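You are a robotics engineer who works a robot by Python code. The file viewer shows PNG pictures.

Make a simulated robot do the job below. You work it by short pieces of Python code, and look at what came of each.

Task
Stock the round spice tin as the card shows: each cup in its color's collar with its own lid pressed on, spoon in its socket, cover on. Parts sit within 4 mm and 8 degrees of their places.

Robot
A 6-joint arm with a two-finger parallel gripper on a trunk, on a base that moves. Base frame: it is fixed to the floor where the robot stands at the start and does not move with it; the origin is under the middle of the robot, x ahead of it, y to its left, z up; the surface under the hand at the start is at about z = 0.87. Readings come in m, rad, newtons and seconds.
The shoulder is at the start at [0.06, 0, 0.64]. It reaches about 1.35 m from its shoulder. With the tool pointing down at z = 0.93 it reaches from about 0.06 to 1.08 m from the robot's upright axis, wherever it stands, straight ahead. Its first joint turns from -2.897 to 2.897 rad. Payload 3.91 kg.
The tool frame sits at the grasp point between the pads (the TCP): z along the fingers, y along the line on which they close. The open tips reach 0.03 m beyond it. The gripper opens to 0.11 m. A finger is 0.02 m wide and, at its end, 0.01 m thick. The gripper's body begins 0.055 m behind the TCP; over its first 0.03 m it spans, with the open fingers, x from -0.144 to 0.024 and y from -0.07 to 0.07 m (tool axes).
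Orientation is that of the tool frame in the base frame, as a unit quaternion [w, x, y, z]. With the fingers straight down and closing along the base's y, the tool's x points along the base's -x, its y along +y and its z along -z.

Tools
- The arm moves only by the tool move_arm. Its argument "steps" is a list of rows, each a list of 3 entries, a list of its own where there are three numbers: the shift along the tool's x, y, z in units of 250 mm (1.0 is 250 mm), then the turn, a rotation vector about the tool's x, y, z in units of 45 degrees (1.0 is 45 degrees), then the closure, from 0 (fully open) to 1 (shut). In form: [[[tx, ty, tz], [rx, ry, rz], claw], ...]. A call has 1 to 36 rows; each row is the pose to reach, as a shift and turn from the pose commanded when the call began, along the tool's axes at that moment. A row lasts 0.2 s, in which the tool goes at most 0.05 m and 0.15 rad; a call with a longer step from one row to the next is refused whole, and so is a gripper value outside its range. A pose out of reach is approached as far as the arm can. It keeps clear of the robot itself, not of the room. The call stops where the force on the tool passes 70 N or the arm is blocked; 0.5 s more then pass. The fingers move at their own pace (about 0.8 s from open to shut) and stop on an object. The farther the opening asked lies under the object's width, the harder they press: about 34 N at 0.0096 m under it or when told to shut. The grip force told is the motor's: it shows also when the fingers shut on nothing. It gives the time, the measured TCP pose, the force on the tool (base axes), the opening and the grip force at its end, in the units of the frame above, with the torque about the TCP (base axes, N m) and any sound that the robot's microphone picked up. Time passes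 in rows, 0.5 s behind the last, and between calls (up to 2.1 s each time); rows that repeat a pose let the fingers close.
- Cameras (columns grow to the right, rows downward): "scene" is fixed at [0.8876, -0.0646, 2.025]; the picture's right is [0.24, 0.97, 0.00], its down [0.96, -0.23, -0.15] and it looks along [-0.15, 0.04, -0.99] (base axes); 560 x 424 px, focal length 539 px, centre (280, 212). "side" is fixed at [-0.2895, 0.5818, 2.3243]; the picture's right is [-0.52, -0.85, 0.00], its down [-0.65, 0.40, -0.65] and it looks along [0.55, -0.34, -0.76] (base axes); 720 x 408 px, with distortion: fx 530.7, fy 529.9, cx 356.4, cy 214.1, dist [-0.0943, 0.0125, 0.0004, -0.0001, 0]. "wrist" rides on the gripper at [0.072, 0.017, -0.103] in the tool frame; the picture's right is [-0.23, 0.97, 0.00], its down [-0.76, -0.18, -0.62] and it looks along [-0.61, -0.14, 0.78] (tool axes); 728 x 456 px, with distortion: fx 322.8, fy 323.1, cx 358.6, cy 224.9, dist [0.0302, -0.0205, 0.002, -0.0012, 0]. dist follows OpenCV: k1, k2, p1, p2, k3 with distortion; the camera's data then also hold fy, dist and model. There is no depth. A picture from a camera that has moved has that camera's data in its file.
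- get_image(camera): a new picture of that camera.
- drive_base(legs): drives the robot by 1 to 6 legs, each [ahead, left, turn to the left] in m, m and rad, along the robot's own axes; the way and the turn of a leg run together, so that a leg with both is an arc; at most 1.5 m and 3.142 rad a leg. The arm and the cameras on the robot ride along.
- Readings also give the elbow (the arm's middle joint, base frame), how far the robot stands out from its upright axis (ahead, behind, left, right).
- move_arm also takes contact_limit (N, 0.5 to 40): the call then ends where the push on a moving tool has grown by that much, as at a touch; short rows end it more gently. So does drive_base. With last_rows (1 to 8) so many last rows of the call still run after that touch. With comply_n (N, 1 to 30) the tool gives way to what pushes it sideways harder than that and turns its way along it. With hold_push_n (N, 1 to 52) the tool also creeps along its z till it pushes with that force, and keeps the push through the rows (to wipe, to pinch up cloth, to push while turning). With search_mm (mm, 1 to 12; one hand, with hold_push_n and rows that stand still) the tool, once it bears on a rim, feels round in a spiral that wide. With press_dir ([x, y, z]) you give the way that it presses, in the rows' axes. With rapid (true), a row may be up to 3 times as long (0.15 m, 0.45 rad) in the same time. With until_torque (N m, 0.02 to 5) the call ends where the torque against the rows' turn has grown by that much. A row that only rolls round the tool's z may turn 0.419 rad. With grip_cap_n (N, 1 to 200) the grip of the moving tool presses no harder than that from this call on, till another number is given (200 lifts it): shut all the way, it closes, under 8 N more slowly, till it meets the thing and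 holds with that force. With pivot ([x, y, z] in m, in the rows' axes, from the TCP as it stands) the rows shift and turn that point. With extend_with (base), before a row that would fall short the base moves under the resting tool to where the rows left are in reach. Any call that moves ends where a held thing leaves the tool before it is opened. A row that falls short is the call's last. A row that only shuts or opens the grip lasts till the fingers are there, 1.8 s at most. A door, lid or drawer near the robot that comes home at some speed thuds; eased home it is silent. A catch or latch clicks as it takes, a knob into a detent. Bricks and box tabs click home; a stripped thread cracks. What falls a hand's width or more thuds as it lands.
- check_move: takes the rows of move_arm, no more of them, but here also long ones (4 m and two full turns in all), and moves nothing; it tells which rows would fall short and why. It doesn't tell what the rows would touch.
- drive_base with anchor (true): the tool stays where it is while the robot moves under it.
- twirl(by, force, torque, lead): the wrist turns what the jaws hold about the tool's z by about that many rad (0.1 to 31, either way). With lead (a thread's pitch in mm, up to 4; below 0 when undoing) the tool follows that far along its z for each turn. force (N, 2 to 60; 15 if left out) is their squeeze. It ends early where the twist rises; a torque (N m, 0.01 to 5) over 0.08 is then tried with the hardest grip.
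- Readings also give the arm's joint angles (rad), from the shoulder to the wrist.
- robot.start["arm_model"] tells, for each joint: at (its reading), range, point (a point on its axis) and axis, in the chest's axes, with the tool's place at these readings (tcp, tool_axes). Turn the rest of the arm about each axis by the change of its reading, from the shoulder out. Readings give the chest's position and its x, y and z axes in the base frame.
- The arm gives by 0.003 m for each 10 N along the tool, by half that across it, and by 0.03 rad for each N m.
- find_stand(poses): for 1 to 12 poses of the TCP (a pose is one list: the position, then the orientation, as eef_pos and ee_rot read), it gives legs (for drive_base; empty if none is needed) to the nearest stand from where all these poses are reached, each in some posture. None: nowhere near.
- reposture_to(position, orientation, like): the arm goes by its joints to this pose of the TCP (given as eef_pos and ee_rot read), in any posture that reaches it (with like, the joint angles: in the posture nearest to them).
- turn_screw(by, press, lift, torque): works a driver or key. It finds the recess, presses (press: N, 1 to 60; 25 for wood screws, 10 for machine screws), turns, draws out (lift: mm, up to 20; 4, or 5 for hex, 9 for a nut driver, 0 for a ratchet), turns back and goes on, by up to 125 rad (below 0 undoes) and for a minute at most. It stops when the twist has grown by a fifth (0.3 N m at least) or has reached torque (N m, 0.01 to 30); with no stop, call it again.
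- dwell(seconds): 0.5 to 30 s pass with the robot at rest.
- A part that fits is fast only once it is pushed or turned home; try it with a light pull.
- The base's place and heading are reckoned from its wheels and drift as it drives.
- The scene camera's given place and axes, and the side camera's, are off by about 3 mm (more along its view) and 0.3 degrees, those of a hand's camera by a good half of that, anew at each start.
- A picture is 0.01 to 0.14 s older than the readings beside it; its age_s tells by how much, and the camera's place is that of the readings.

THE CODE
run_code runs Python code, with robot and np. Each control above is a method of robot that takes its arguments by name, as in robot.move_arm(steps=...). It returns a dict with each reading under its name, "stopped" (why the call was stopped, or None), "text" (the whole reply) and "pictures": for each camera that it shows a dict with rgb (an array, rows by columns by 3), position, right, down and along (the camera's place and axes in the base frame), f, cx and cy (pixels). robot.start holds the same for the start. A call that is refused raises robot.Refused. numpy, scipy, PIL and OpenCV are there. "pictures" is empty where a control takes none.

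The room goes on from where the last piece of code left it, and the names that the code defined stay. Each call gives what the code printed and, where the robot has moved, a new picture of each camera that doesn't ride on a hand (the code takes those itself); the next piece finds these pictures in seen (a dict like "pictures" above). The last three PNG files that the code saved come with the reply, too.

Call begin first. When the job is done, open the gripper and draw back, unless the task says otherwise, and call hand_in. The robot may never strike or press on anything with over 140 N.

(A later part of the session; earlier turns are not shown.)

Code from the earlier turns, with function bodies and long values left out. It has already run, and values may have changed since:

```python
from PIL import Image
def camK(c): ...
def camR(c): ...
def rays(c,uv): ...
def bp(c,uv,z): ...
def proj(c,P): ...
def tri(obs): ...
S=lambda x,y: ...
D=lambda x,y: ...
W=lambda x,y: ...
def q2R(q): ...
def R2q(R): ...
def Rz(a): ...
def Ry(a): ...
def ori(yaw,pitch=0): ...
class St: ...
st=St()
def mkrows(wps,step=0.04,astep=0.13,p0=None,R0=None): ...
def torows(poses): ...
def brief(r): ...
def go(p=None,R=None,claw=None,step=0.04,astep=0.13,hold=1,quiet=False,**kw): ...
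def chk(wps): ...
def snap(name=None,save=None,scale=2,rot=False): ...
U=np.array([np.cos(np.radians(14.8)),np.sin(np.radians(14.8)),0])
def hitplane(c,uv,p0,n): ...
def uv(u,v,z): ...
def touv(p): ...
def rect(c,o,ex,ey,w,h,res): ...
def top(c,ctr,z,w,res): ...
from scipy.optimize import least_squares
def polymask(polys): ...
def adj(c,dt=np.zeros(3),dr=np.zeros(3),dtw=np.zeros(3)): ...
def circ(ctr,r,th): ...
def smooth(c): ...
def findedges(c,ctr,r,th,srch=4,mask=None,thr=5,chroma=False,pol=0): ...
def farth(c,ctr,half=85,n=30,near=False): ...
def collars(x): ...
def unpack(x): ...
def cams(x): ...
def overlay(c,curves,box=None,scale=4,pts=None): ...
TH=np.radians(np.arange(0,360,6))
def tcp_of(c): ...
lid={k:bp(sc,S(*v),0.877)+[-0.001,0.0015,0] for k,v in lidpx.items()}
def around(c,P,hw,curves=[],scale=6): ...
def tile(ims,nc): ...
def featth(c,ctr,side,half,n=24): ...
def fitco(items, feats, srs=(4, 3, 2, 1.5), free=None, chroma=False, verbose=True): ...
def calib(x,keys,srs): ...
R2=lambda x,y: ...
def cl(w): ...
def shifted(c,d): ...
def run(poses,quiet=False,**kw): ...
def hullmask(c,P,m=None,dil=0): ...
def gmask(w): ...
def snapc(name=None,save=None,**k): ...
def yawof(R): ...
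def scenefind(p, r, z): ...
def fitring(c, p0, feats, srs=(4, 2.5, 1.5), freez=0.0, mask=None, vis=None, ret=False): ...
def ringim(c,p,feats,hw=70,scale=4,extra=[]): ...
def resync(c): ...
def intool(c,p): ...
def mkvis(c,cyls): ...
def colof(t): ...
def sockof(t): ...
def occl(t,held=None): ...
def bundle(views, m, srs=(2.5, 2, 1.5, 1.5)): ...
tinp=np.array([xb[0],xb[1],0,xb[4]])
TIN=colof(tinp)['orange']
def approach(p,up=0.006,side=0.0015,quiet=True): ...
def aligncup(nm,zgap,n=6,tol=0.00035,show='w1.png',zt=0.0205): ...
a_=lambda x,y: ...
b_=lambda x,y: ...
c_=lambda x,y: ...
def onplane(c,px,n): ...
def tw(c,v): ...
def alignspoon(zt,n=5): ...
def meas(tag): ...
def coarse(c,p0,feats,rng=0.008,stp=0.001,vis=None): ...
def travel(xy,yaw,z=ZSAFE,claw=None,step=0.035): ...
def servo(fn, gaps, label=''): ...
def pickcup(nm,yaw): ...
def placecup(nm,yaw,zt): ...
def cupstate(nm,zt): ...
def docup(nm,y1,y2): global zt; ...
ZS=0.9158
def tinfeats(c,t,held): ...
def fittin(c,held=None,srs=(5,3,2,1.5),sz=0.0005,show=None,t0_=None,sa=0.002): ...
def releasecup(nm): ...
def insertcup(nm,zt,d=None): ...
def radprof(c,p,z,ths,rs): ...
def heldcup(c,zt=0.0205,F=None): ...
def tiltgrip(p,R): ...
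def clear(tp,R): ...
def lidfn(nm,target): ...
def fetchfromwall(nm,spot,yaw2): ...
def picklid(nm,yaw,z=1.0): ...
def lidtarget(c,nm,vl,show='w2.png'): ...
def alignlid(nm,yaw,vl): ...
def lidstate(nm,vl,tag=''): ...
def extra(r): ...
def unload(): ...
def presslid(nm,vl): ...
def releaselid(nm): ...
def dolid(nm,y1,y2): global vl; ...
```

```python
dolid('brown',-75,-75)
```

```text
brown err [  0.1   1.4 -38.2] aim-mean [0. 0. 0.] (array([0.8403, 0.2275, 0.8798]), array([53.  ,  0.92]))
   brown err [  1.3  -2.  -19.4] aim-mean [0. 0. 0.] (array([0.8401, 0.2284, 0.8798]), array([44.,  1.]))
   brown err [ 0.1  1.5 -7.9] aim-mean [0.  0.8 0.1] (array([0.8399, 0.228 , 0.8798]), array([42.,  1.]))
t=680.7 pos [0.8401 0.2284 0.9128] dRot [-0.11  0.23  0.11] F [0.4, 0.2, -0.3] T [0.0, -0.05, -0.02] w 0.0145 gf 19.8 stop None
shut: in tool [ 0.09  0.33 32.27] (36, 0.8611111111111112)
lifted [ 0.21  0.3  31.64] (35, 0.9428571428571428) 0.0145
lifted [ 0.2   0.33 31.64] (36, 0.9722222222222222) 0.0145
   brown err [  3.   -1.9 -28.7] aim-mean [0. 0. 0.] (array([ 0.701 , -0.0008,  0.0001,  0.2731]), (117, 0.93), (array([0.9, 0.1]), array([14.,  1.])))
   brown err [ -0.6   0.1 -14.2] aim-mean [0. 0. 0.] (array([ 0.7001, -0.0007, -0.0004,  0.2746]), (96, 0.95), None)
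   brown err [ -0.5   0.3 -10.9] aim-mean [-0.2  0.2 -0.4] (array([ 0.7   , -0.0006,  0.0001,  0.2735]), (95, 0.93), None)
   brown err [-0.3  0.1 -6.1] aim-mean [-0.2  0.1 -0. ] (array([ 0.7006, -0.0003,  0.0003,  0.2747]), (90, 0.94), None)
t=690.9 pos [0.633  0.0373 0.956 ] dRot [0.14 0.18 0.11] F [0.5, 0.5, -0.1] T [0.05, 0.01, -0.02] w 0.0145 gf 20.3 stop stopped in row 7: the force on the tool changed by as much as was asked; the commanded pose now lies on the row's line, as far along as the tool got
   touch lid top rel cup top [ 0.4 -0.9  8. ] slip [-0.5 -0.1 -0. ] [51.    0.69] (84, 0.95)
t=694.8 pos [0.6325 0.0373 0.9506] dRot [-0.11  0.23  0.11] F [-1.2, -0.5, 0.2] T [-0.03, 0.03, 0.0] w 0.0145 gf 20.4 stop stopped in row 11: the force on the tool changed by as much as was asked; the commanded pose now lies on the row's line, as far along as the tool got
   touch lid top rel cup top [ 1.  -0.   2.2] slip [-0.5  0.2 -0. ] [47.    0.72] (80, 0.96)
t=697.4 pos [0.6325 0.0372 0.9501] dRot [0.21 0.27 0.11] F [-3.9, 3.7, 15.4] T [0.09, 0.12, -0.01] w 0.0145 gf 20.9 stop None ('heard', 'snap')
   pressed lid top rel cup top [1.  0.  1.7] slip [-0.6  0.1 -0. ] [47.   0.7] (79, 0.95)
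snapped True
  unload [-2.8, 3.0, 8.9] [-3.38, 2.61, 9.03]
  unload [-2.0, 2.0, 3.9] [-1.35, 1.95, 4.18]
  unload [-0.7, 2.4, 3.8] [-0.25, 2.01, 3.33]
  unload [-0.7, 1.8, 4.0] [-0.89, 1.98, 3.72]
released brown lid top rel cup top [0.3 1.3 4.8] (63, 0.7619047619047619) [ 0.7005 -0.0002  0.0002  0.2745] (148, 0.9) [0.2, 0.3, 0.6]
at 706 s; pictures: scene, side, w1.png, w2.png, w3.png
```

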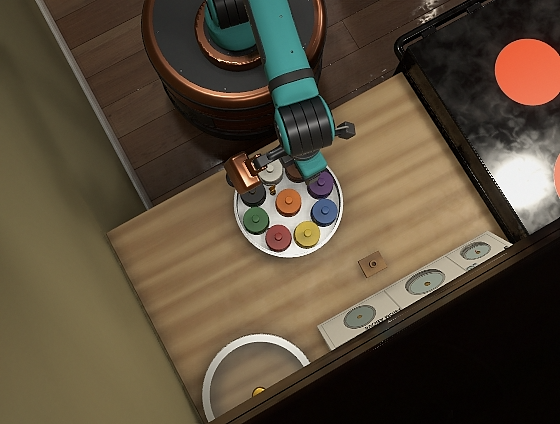

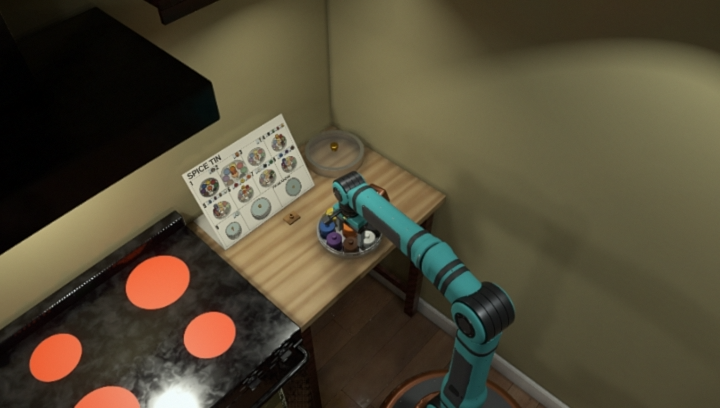

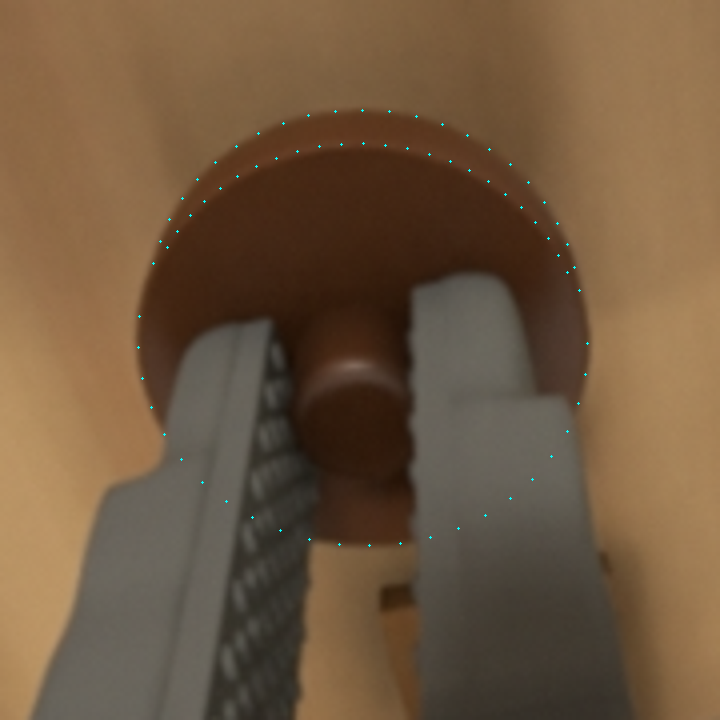

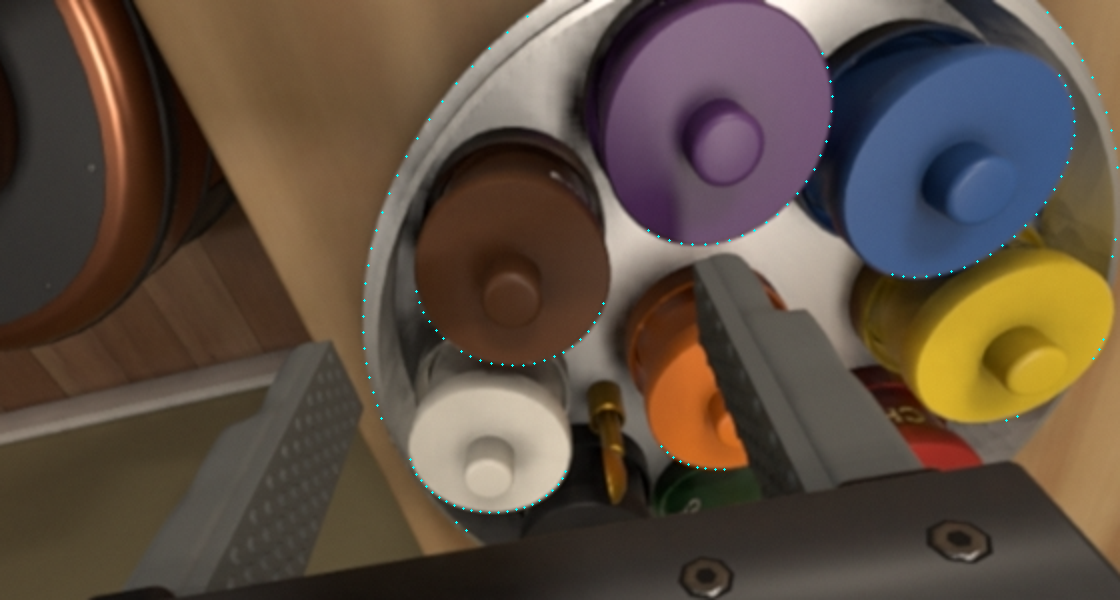

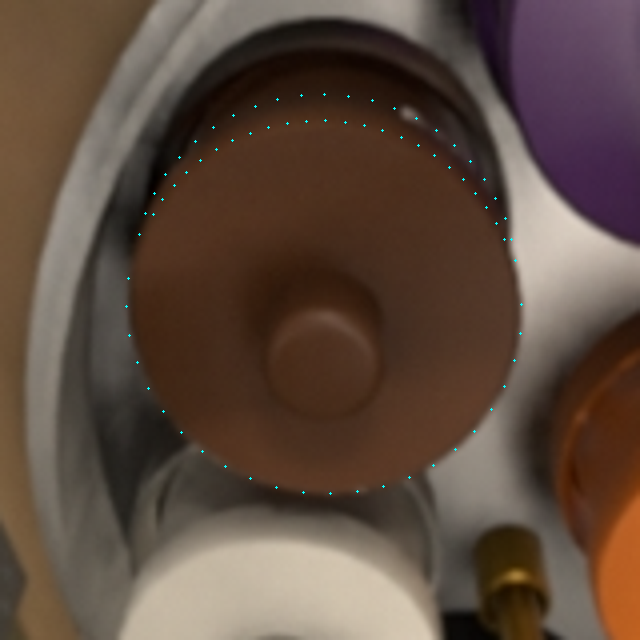

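```python
VW=[]
for yw in [-120,-75,15,105]:
    d=Rz(yw)@np.array([1,0,0])
    travel(TIN[:2]-0.04*d[:2],yw,z=1.03,claw=0); go(hold=2,quiet=True); VW.append(snapc())
travel(uv(0.56,-0.18,0),15,z=1.06); go(uv(0.53,-0.18,0.985),ori(15,36),hold=2,quiet=True); VW.append(snapc('low1','w1.png',rot=True))
VA=[]
for c in VW:
    t,qt=fittin(c,sz=0.001); print(t,qt); VA.append(shifted(c,-np.r_[t[:2]-tinp[:2],t[2]]))
for nm,ctr in colof(tinp).items():
    obs=[]; p=np.r_[ctr[:2],ZS+0.003]
    for sr in (2.5,1.5):
        obs=[]
        for c in VA:
            vis=mkvis(c,occl(tinp)); th=farth(c,p,85,30); th=th[vis(circ(p,0.026,th),nm)]
            if len(th)>3:
                th,e,n=findedges(c,p,0.026,th,sr,c['mask'],thr=4)
                if len(th)>2: obs.append((c,th,e,n))
        def raw(v): return np.concatenate([((proj(c,circ(v,0.026,th))-e)*n).sum(1) for c,th,e,n in obs])
        p=least_squares(lambda v:raw(v)/0.4,p,x_scale=1e-3,loss='cauchy').x
    print(nm,'xy off mm',np.round((p-ctr)[:2]*1000,1),'top z',round(p[2],4),len(raw(p)),np.round(np.median(abs(raw(p))),2))
sk=sockof(tinp); ax=np.array([[sk[0],sk[1],z] for z in np.arange(0.875,0.934,0.003)])
tile([around(c,sk+[0,0,0.02],40,[(ax,'cyan')],6) for c in VA],3).save('w2.png')
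Image.fromarray(VW[2]['rgb']).crop((150,0,580,290)).resize((1290,870),Image.BICUBIC).rotate(180).save('w3.png')
```

```text
[ 0.7005 -0.0003 -0.0006  0.273 ] (209, 0.86)
[ 0.7002 -0.     -0.0003  0.274 ] (217, 0.89)
[0.7009 0.     0.0001 0.2739] (224, 0.87)
[ 0.7007  0.0004 -0.001   0.2759] (215, 0.77)
[ 0.7006  0.0001 -0.0003  0.2744] (176, 0.89)
orange xy off mm [-0.2  0.4] top z 0.919 124 0.14
yellow xy off mm [0.3 0.5] top z 0.919 90 0.18
blue xy off mm [ 0. -0.] top z 0.9186 130 0.22
purple xy off mm [0.  0.1] top z 0.919 89 0.18
brown xy off mm [ 0.2 -0.1] top z 0.9187 113 0.24
white xy off mm [ 0.6 -0.3] top z 0.919 102 0.17
black xy off mm [-0.3  0.1] top z 0.9185 113 0.24
green xy off mm [0.1 0.5] top z 0.9187 109 0.16
red xy off mm [ 0.  -0.1] top z 0.9186 111 0.16
at 724 s; pictures: scene, side, w1.png, w2.png, w3.png
```

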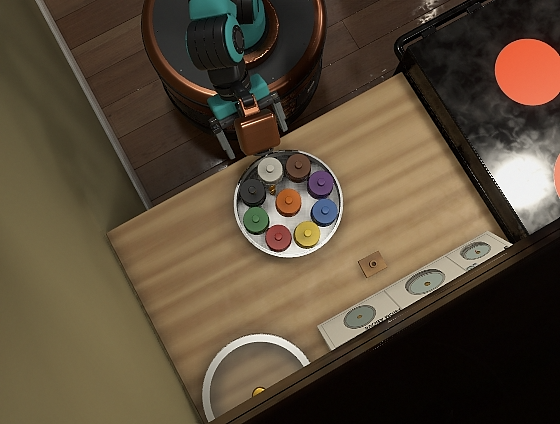

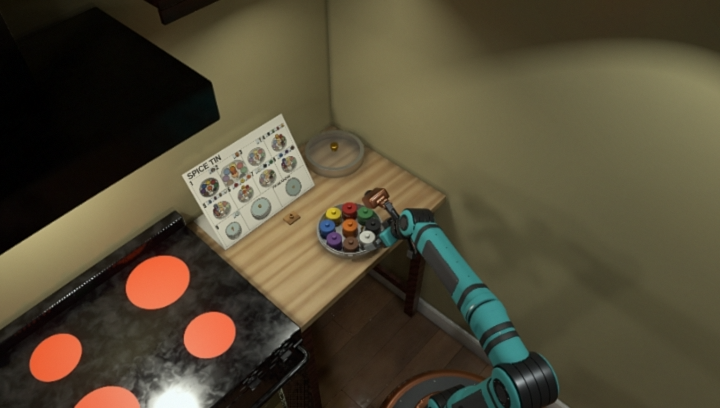

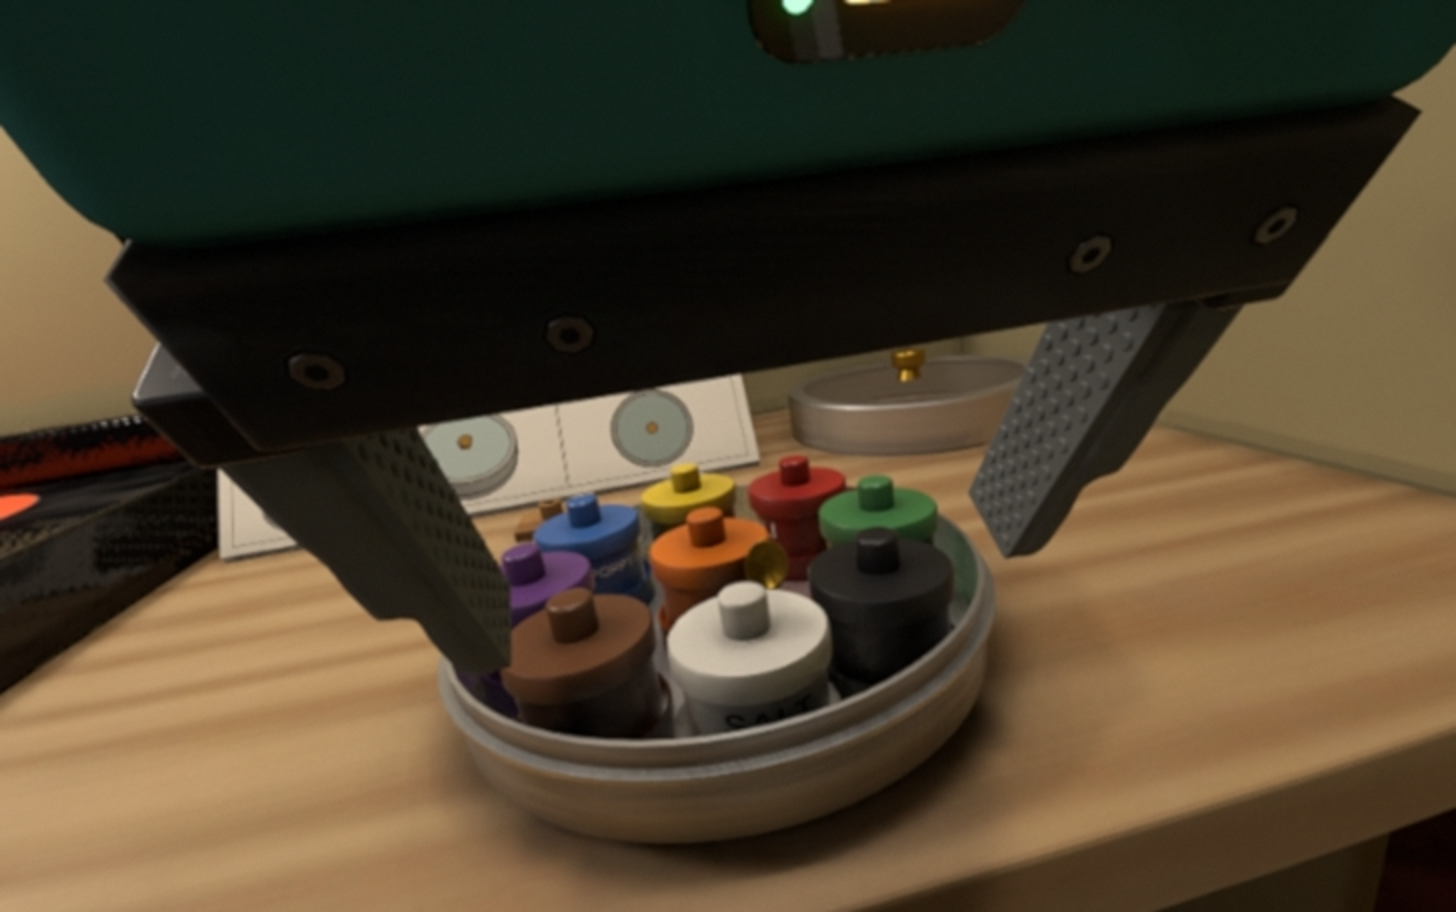

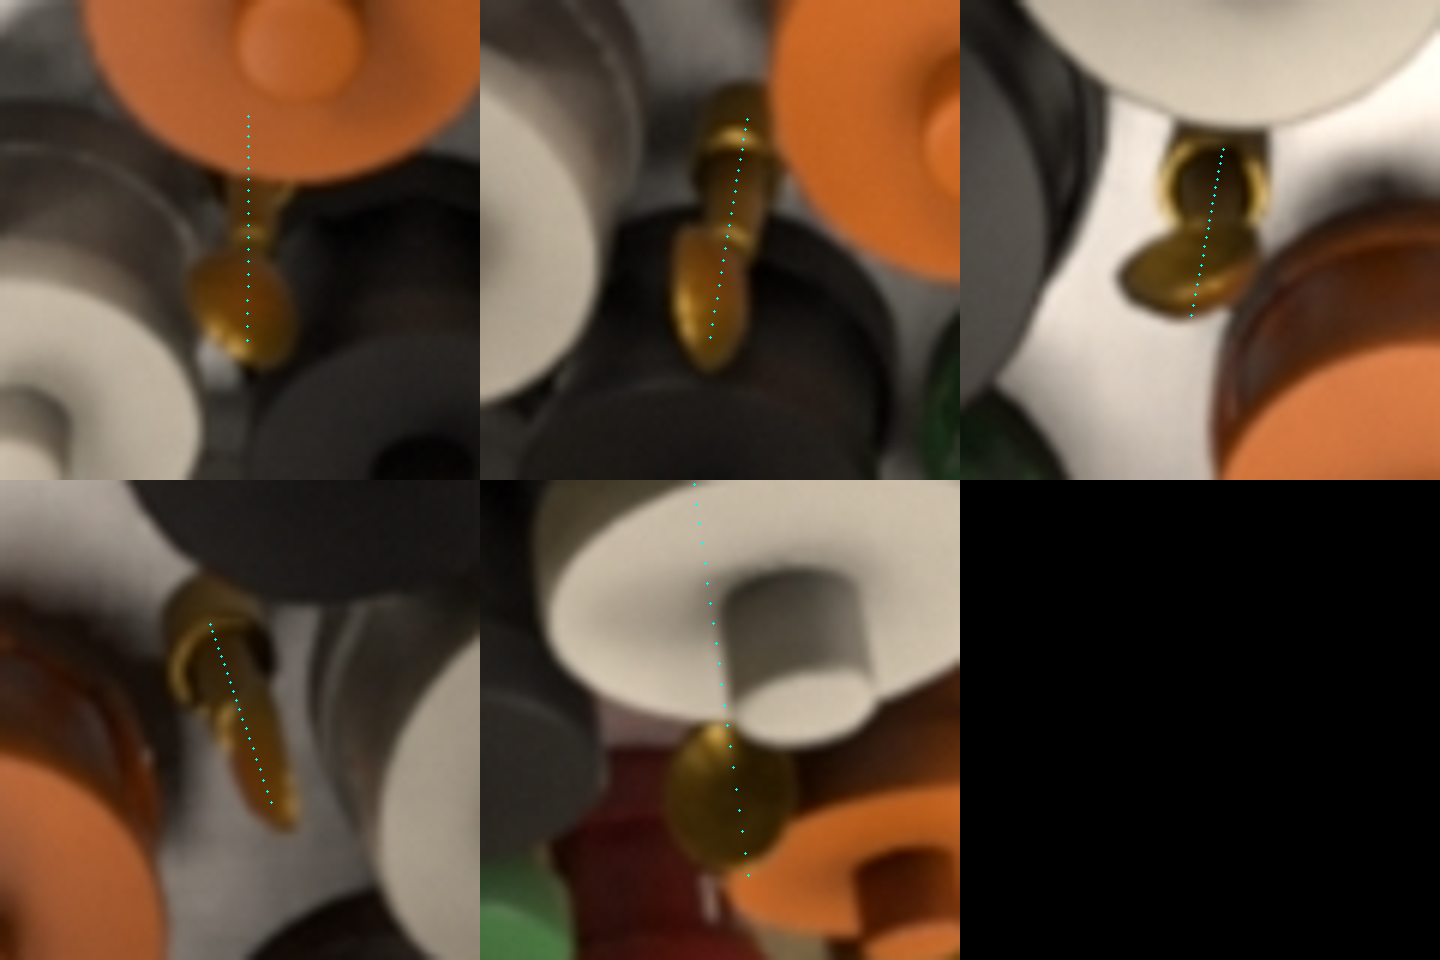

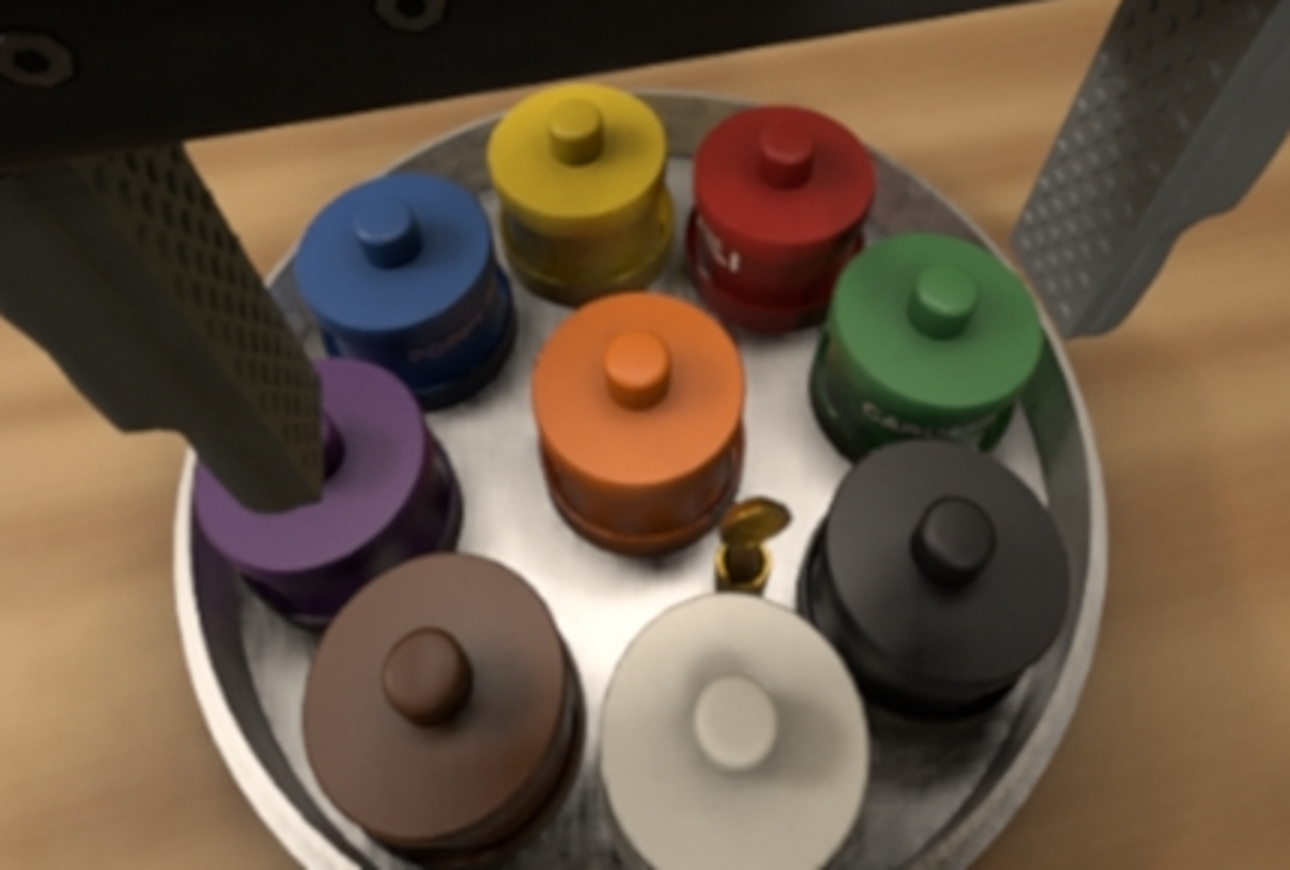

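```python
go(uv(0.54,-0.18,1.09),ori(15,10),quiet=True); go(uv(0.55,-0.18,1.10),ori(15,0),hold=2,quiet=True)
c=snapc(); print(fittin(c))
r=robot.drive_base(legs=[[0.12,0,0]]); st.last=r; print(r['text'])
c=snapc('drv','w1.png'); resync(c); st.R=ori(yawof(c['Rf'])); print(st.p,yawof(st.R))
print(fittin(c,srs=(8,5,3,2,1.5),sa=0.01,show='w2.png'))
```

```text
(array([0.7009, 0.0002, 0.0002, 0.274 ]), (232, 0.94))
time_s: 728.3
eef_pos: [0.697, -0.0349, 1.1002]
ee_rot: [-0.001, -0.132, 0.991, 0.0]
force: [1.5, -0.6, 0.5]
wrist_torque: [-0.04, 0.0, -0.02]
grip_width: 0.11
grip_force: 0.1
joint angles: [0.068, -0.124, 0.0, 1.646, 0.0, 1.618, -0.332]
elbow: [0.1508, 0.0028, 1.2342]
robot x, y, heading: [0.1183, -0.0019, 0.001]
stands out: [0.732, 0.305, 0.305, 0.305]
chest position: [0.1789, -0.0001, 0.6386]
chest axes: [[1.0, 0.0021, -0.0026], [-0.0021, 1.0, 0.0001], [0.0026, -0.0001, 1.0]]
[ 0.6966 -0.0352  1.0999] 15.229974602474817
(array([ 0.6995, -0.0012, -0.0004,  0.2734]), (215, 0.89))
at 728 s; pictures: scene, side, w1.png, w2.png
```

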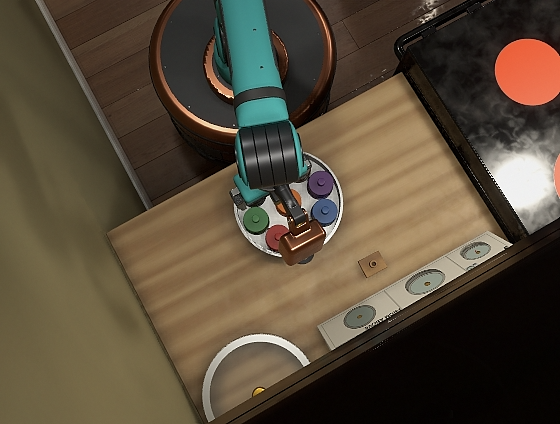

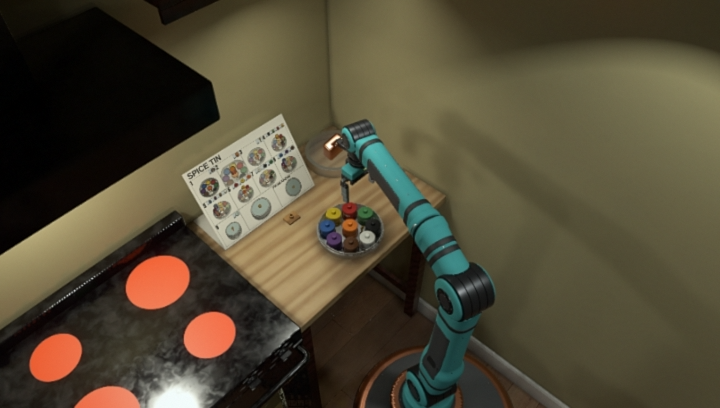

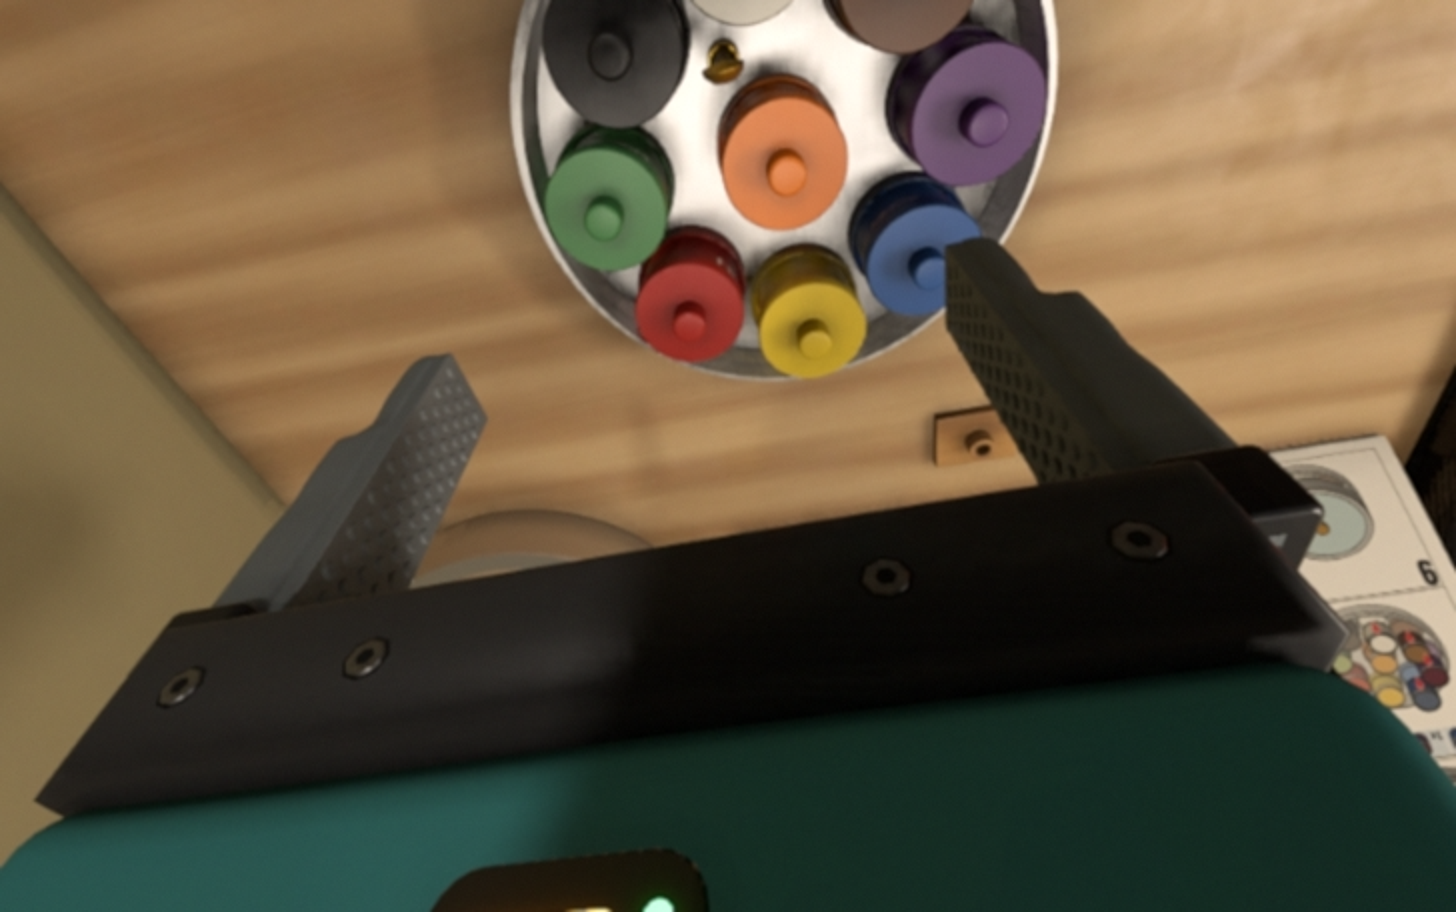

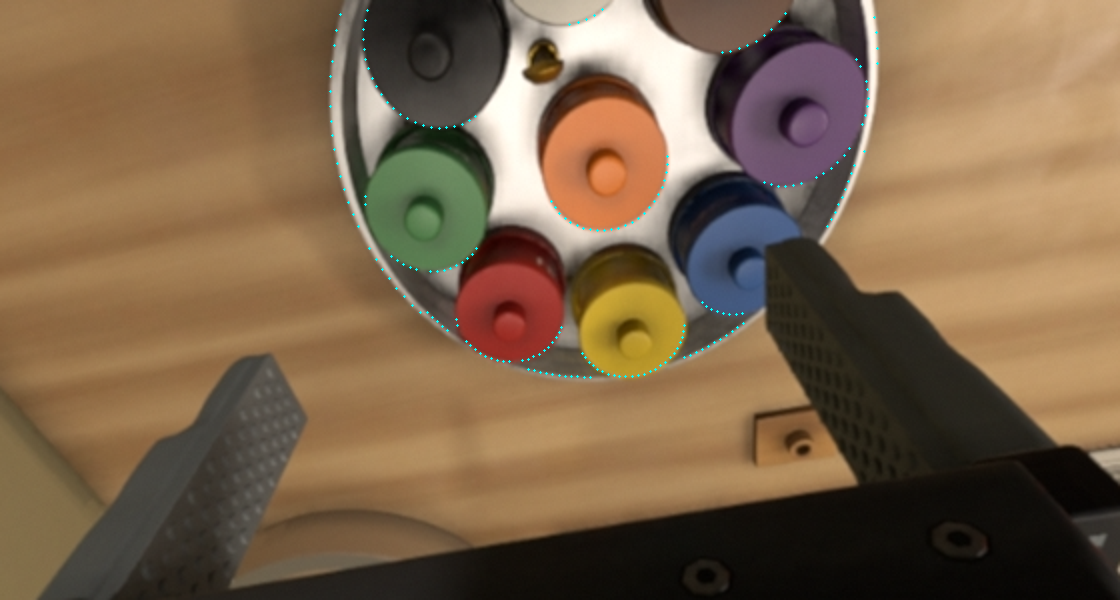

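```python
tinp=np.array([0.6995,-0.0011,0,0.2738])
KN=np.array([1.060,-0.148,0.934])
travel(uv(0.80,-0.40,0),15,z=1.08)
go(uv(0.83,-0.41,0.975),ori(15,28),hold=2,quiet=True); k0=snapc('k0','w1.png',rot=True)
go(uv(0.86,-0.41,1.06),ori(15,0),hold=0,quiet=True)
go(uv(0.92,-0.41,1.05),hold=2,quiet=True); k1=snapc('k1','w2.png',rot=True)
go(uv(0.84,-0.40,1.05),hold=0,quiet=True)
travel(uv(0.84,-0.40,0),140,z=1.05)
chk([(np.r_[KN[:2],1.03],ori(140)),(np.r_[KN[:2],0.94],ori(140))]); clear(np.r_[KN[:2],0.945],ori(140))
go(np.r_[KN[:2],1.03],step=0.025,hold=2); k2=snapc('k2','w3.png')
```

```text
every row is in reach
cam [ 1.0254 -0.503   1.058 ]
cable [ 1.0185 -0.4932  1.085 ]
body [ 0.953  -0.4697  0.987 ]
tip+ [ 0.9928 -0.422   0.9152]
tip- [ 0.9813 -0.4057  0.9152]
cop1 [ 0.8754 -0.3164  1.    ]
cop2 [ 0.9326 -0.276   1.    ]
cop3 [ 0.9236 -0.324   0.995 ]
wrist [ 1.0228 -0.4645  1.145 ]
t=742.8 pos [ 1.0606 -0.1485  1.0332] dRot [-0.35  0.37 -0.13] F [-0.5, -0.2, 0.2] T [-0.01, -0.03, -0.03] w 0.11 gf 0.1 stop None
at 743 s; pictures: scene, side, w1.png, w2.png, w3.png
```

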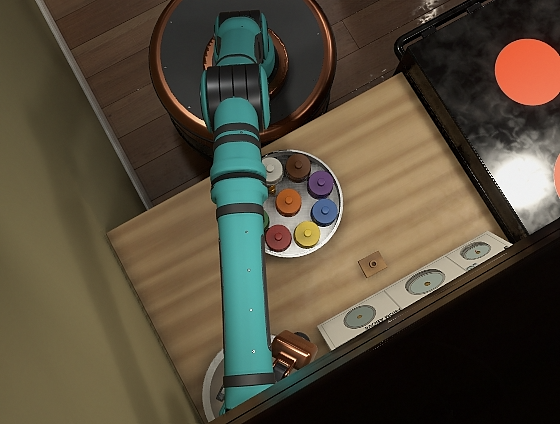

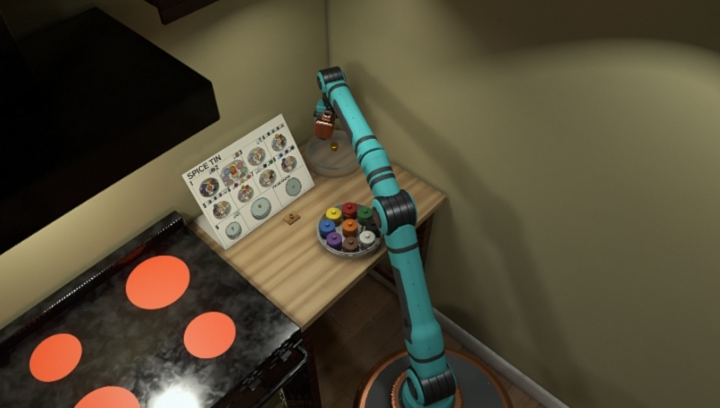

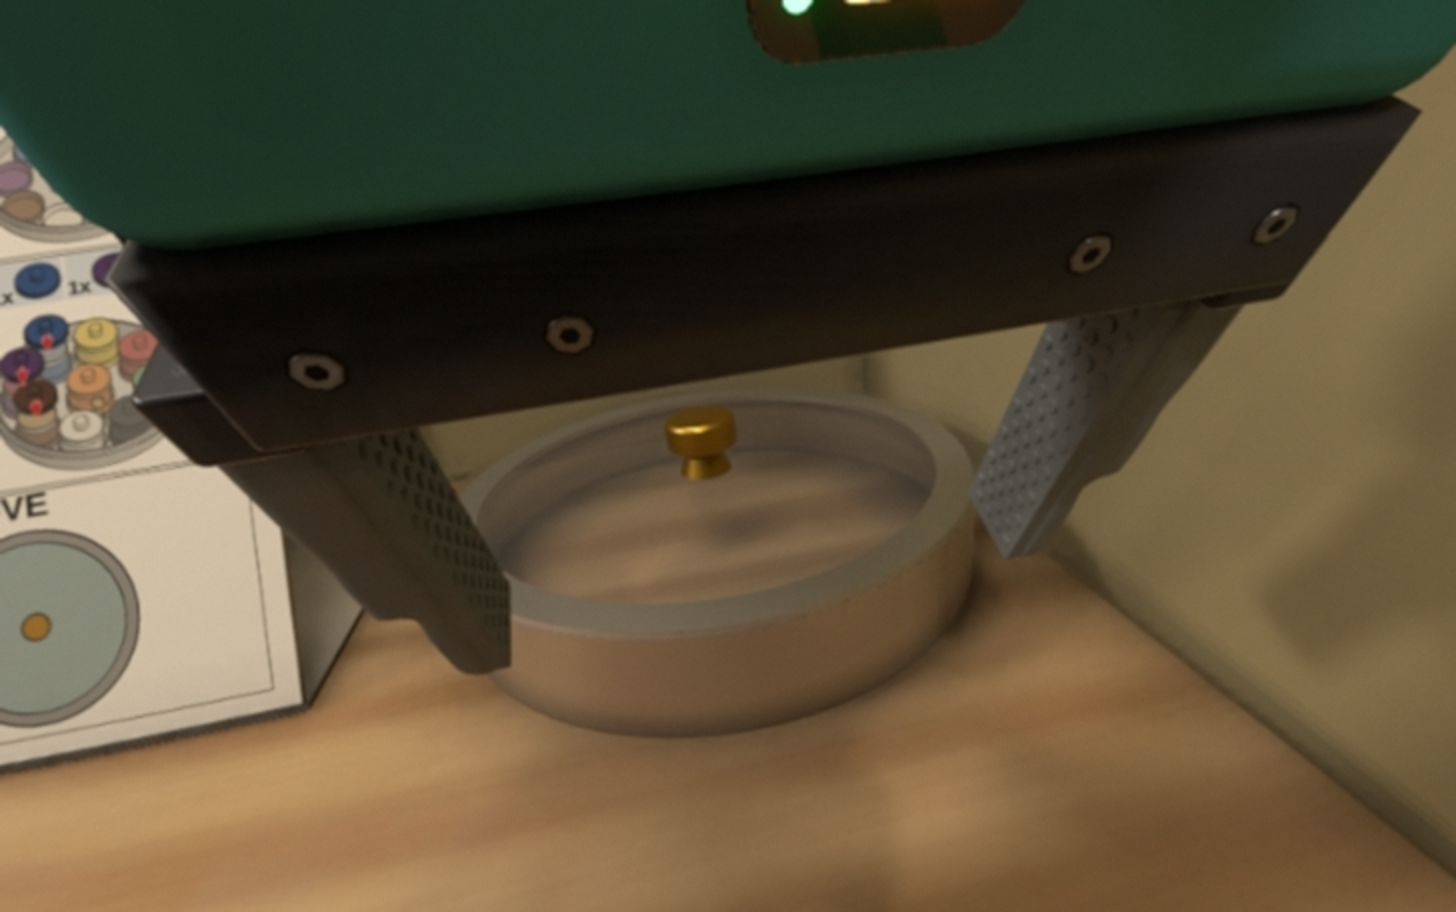

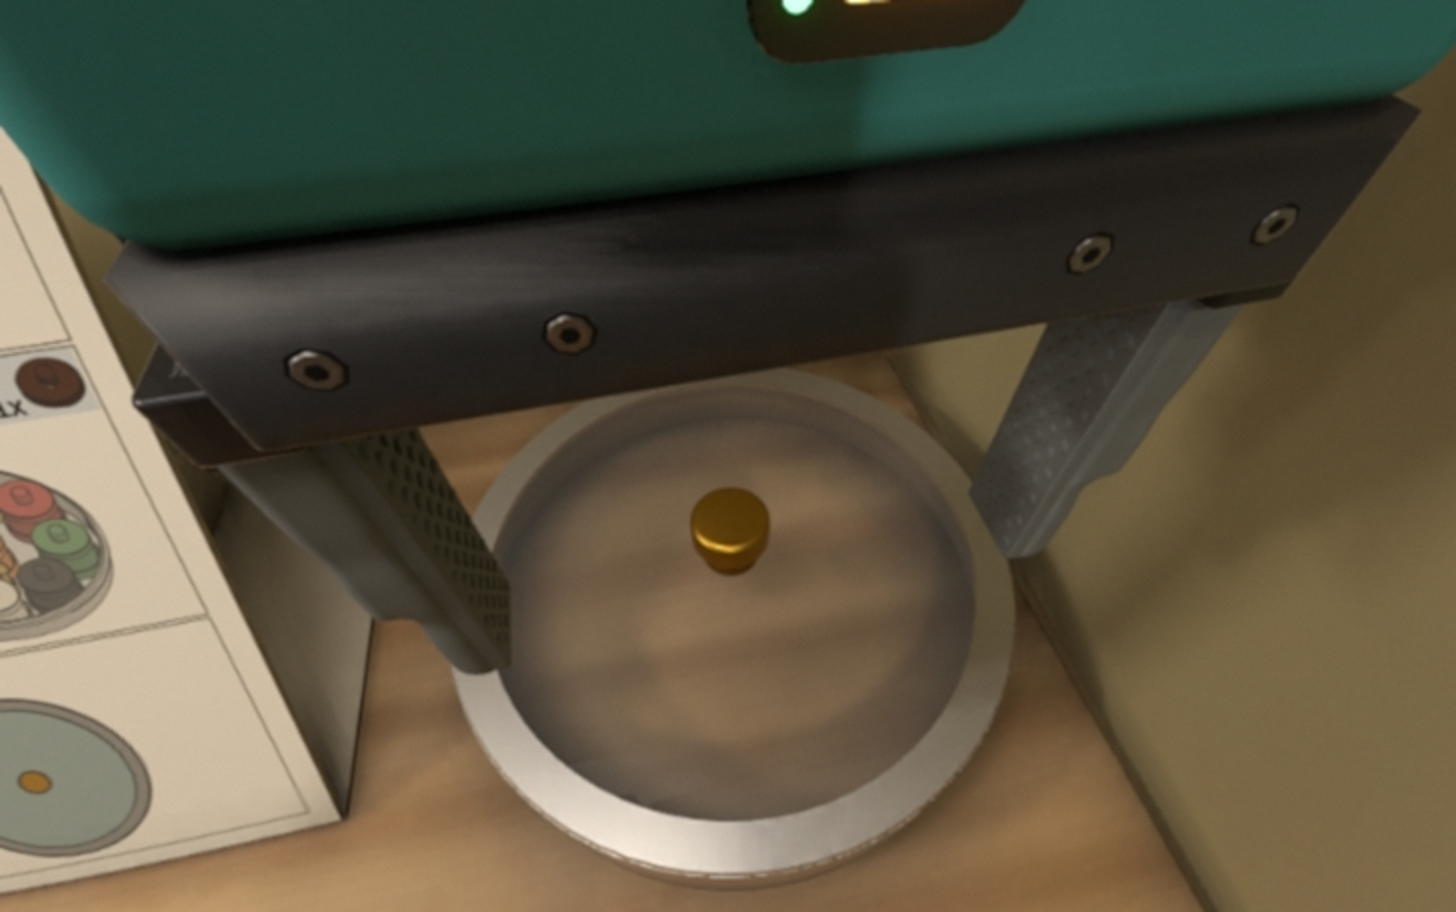

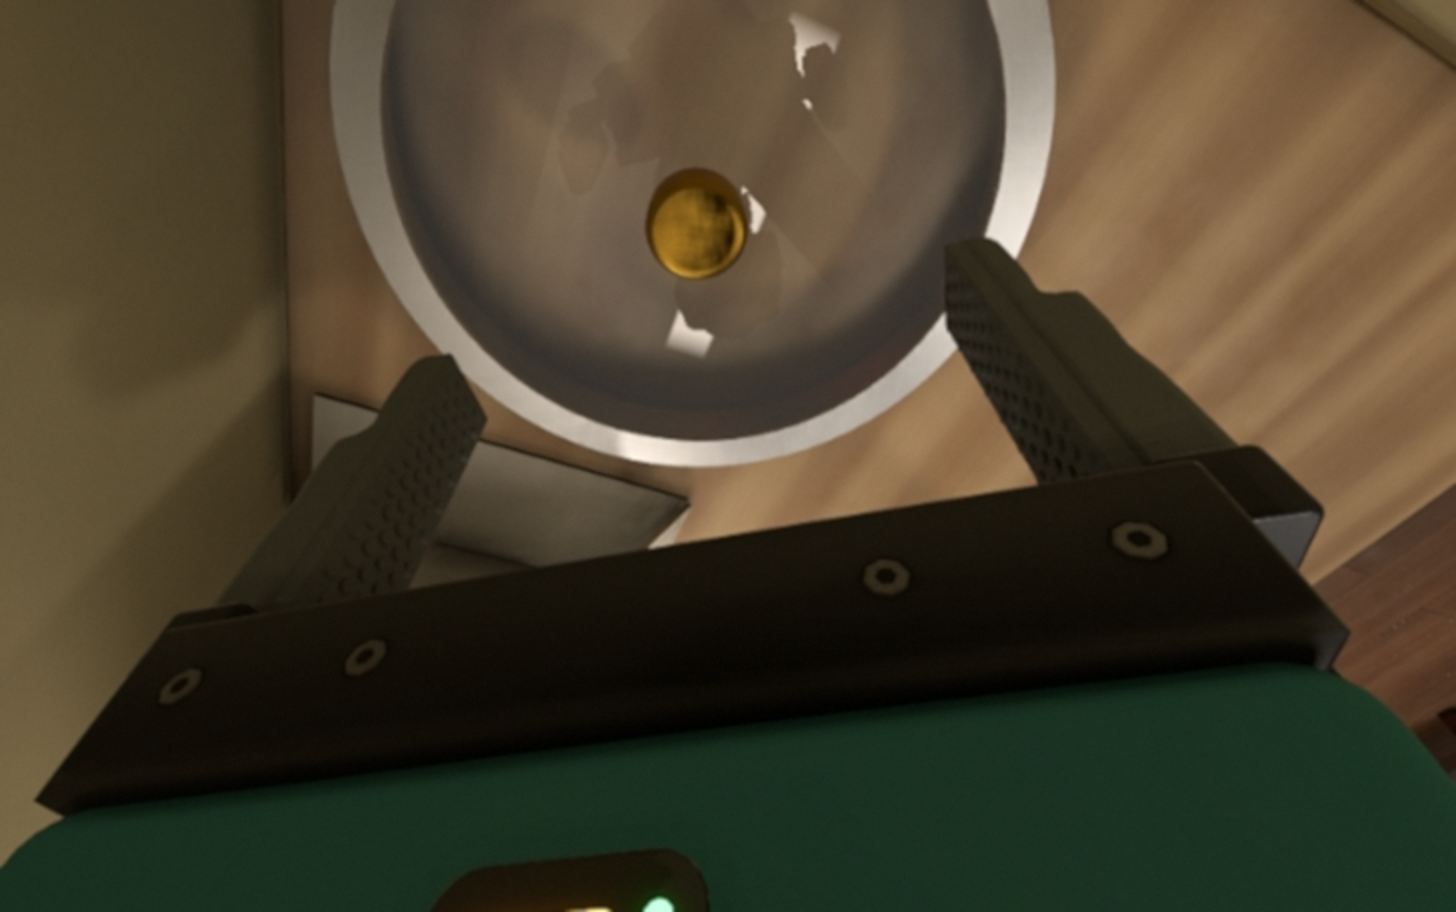

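```python
kt,_=tri([(k0,R2(700,418)),(k1,R2(730,519)),(k2,W(695,232))]); print('knob top',kt,_)
for nm,px in [('head low near',(701,455)),('foot near',(706,478)),('l',(665,432)),('r',(736,428))]:
    print(nm,hitplane(k0,R2(*px),kt-U*{'head low near':0.0145,'foot near':0.01}.get(nm,0),U)-kt)
kf=[[0.1035,0.911,'all',0,1],[0.1165,0.911,'all',0,0]]
xy,FK=fitco([(kt,[k0,k1,k2])],kf,srs=(5,4,3,2,1.5),free=0.004)
kf2=[[0.0145,kt[2],'far',90,0],[0.0145,kt[2]-0.012,'near',50,0]]
xy2,FK2=fitco([(kt,[k0,k1,k2])],kf2,srs=(2,1.5),free=0.002)
cv=[(circ(np.r_[xy[0],f[1]],f[0],TH),'cyan') for f in FK]+[(circ(np.r_[xy[0],0.8705],0.1165,TH),'magenta')]+[(circ(np.r_[xy2[0],f[1]],f[0],TH[::3]),'lime') for f in FK2]
tile([overlay(c,cv,(160,0,540,290),2) for c in (k0,k1,k2)],2).save('w1.png')
```

```text
knob top [ 1.0622 -0.1485  0.9371] [array([0.4, 0.2]), array([-0. , -0.2]), array([ 0.2, -0.6])]
head low near [-0.0148 -0.0009 -0.0118]
foot near [-0.0101 -0.0008 -0.0251]
l [-0.0041  0.0155 -0.0039]
r [ 0.0041 -0.0154 -0.0079]
fit n 188 med 0.22 inl 0.9 xy [[1.0618, -0.1484]] F [[0.101, 0.913], [0.1157, 0.9126]]
fit n 117 med 0.22 inl 0.87 xy [[1.0623, -0.1486]] F [[0.0152, 0.9375], [0.0151, 0.9247]]
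at 743 s; pictures: w1.png
```

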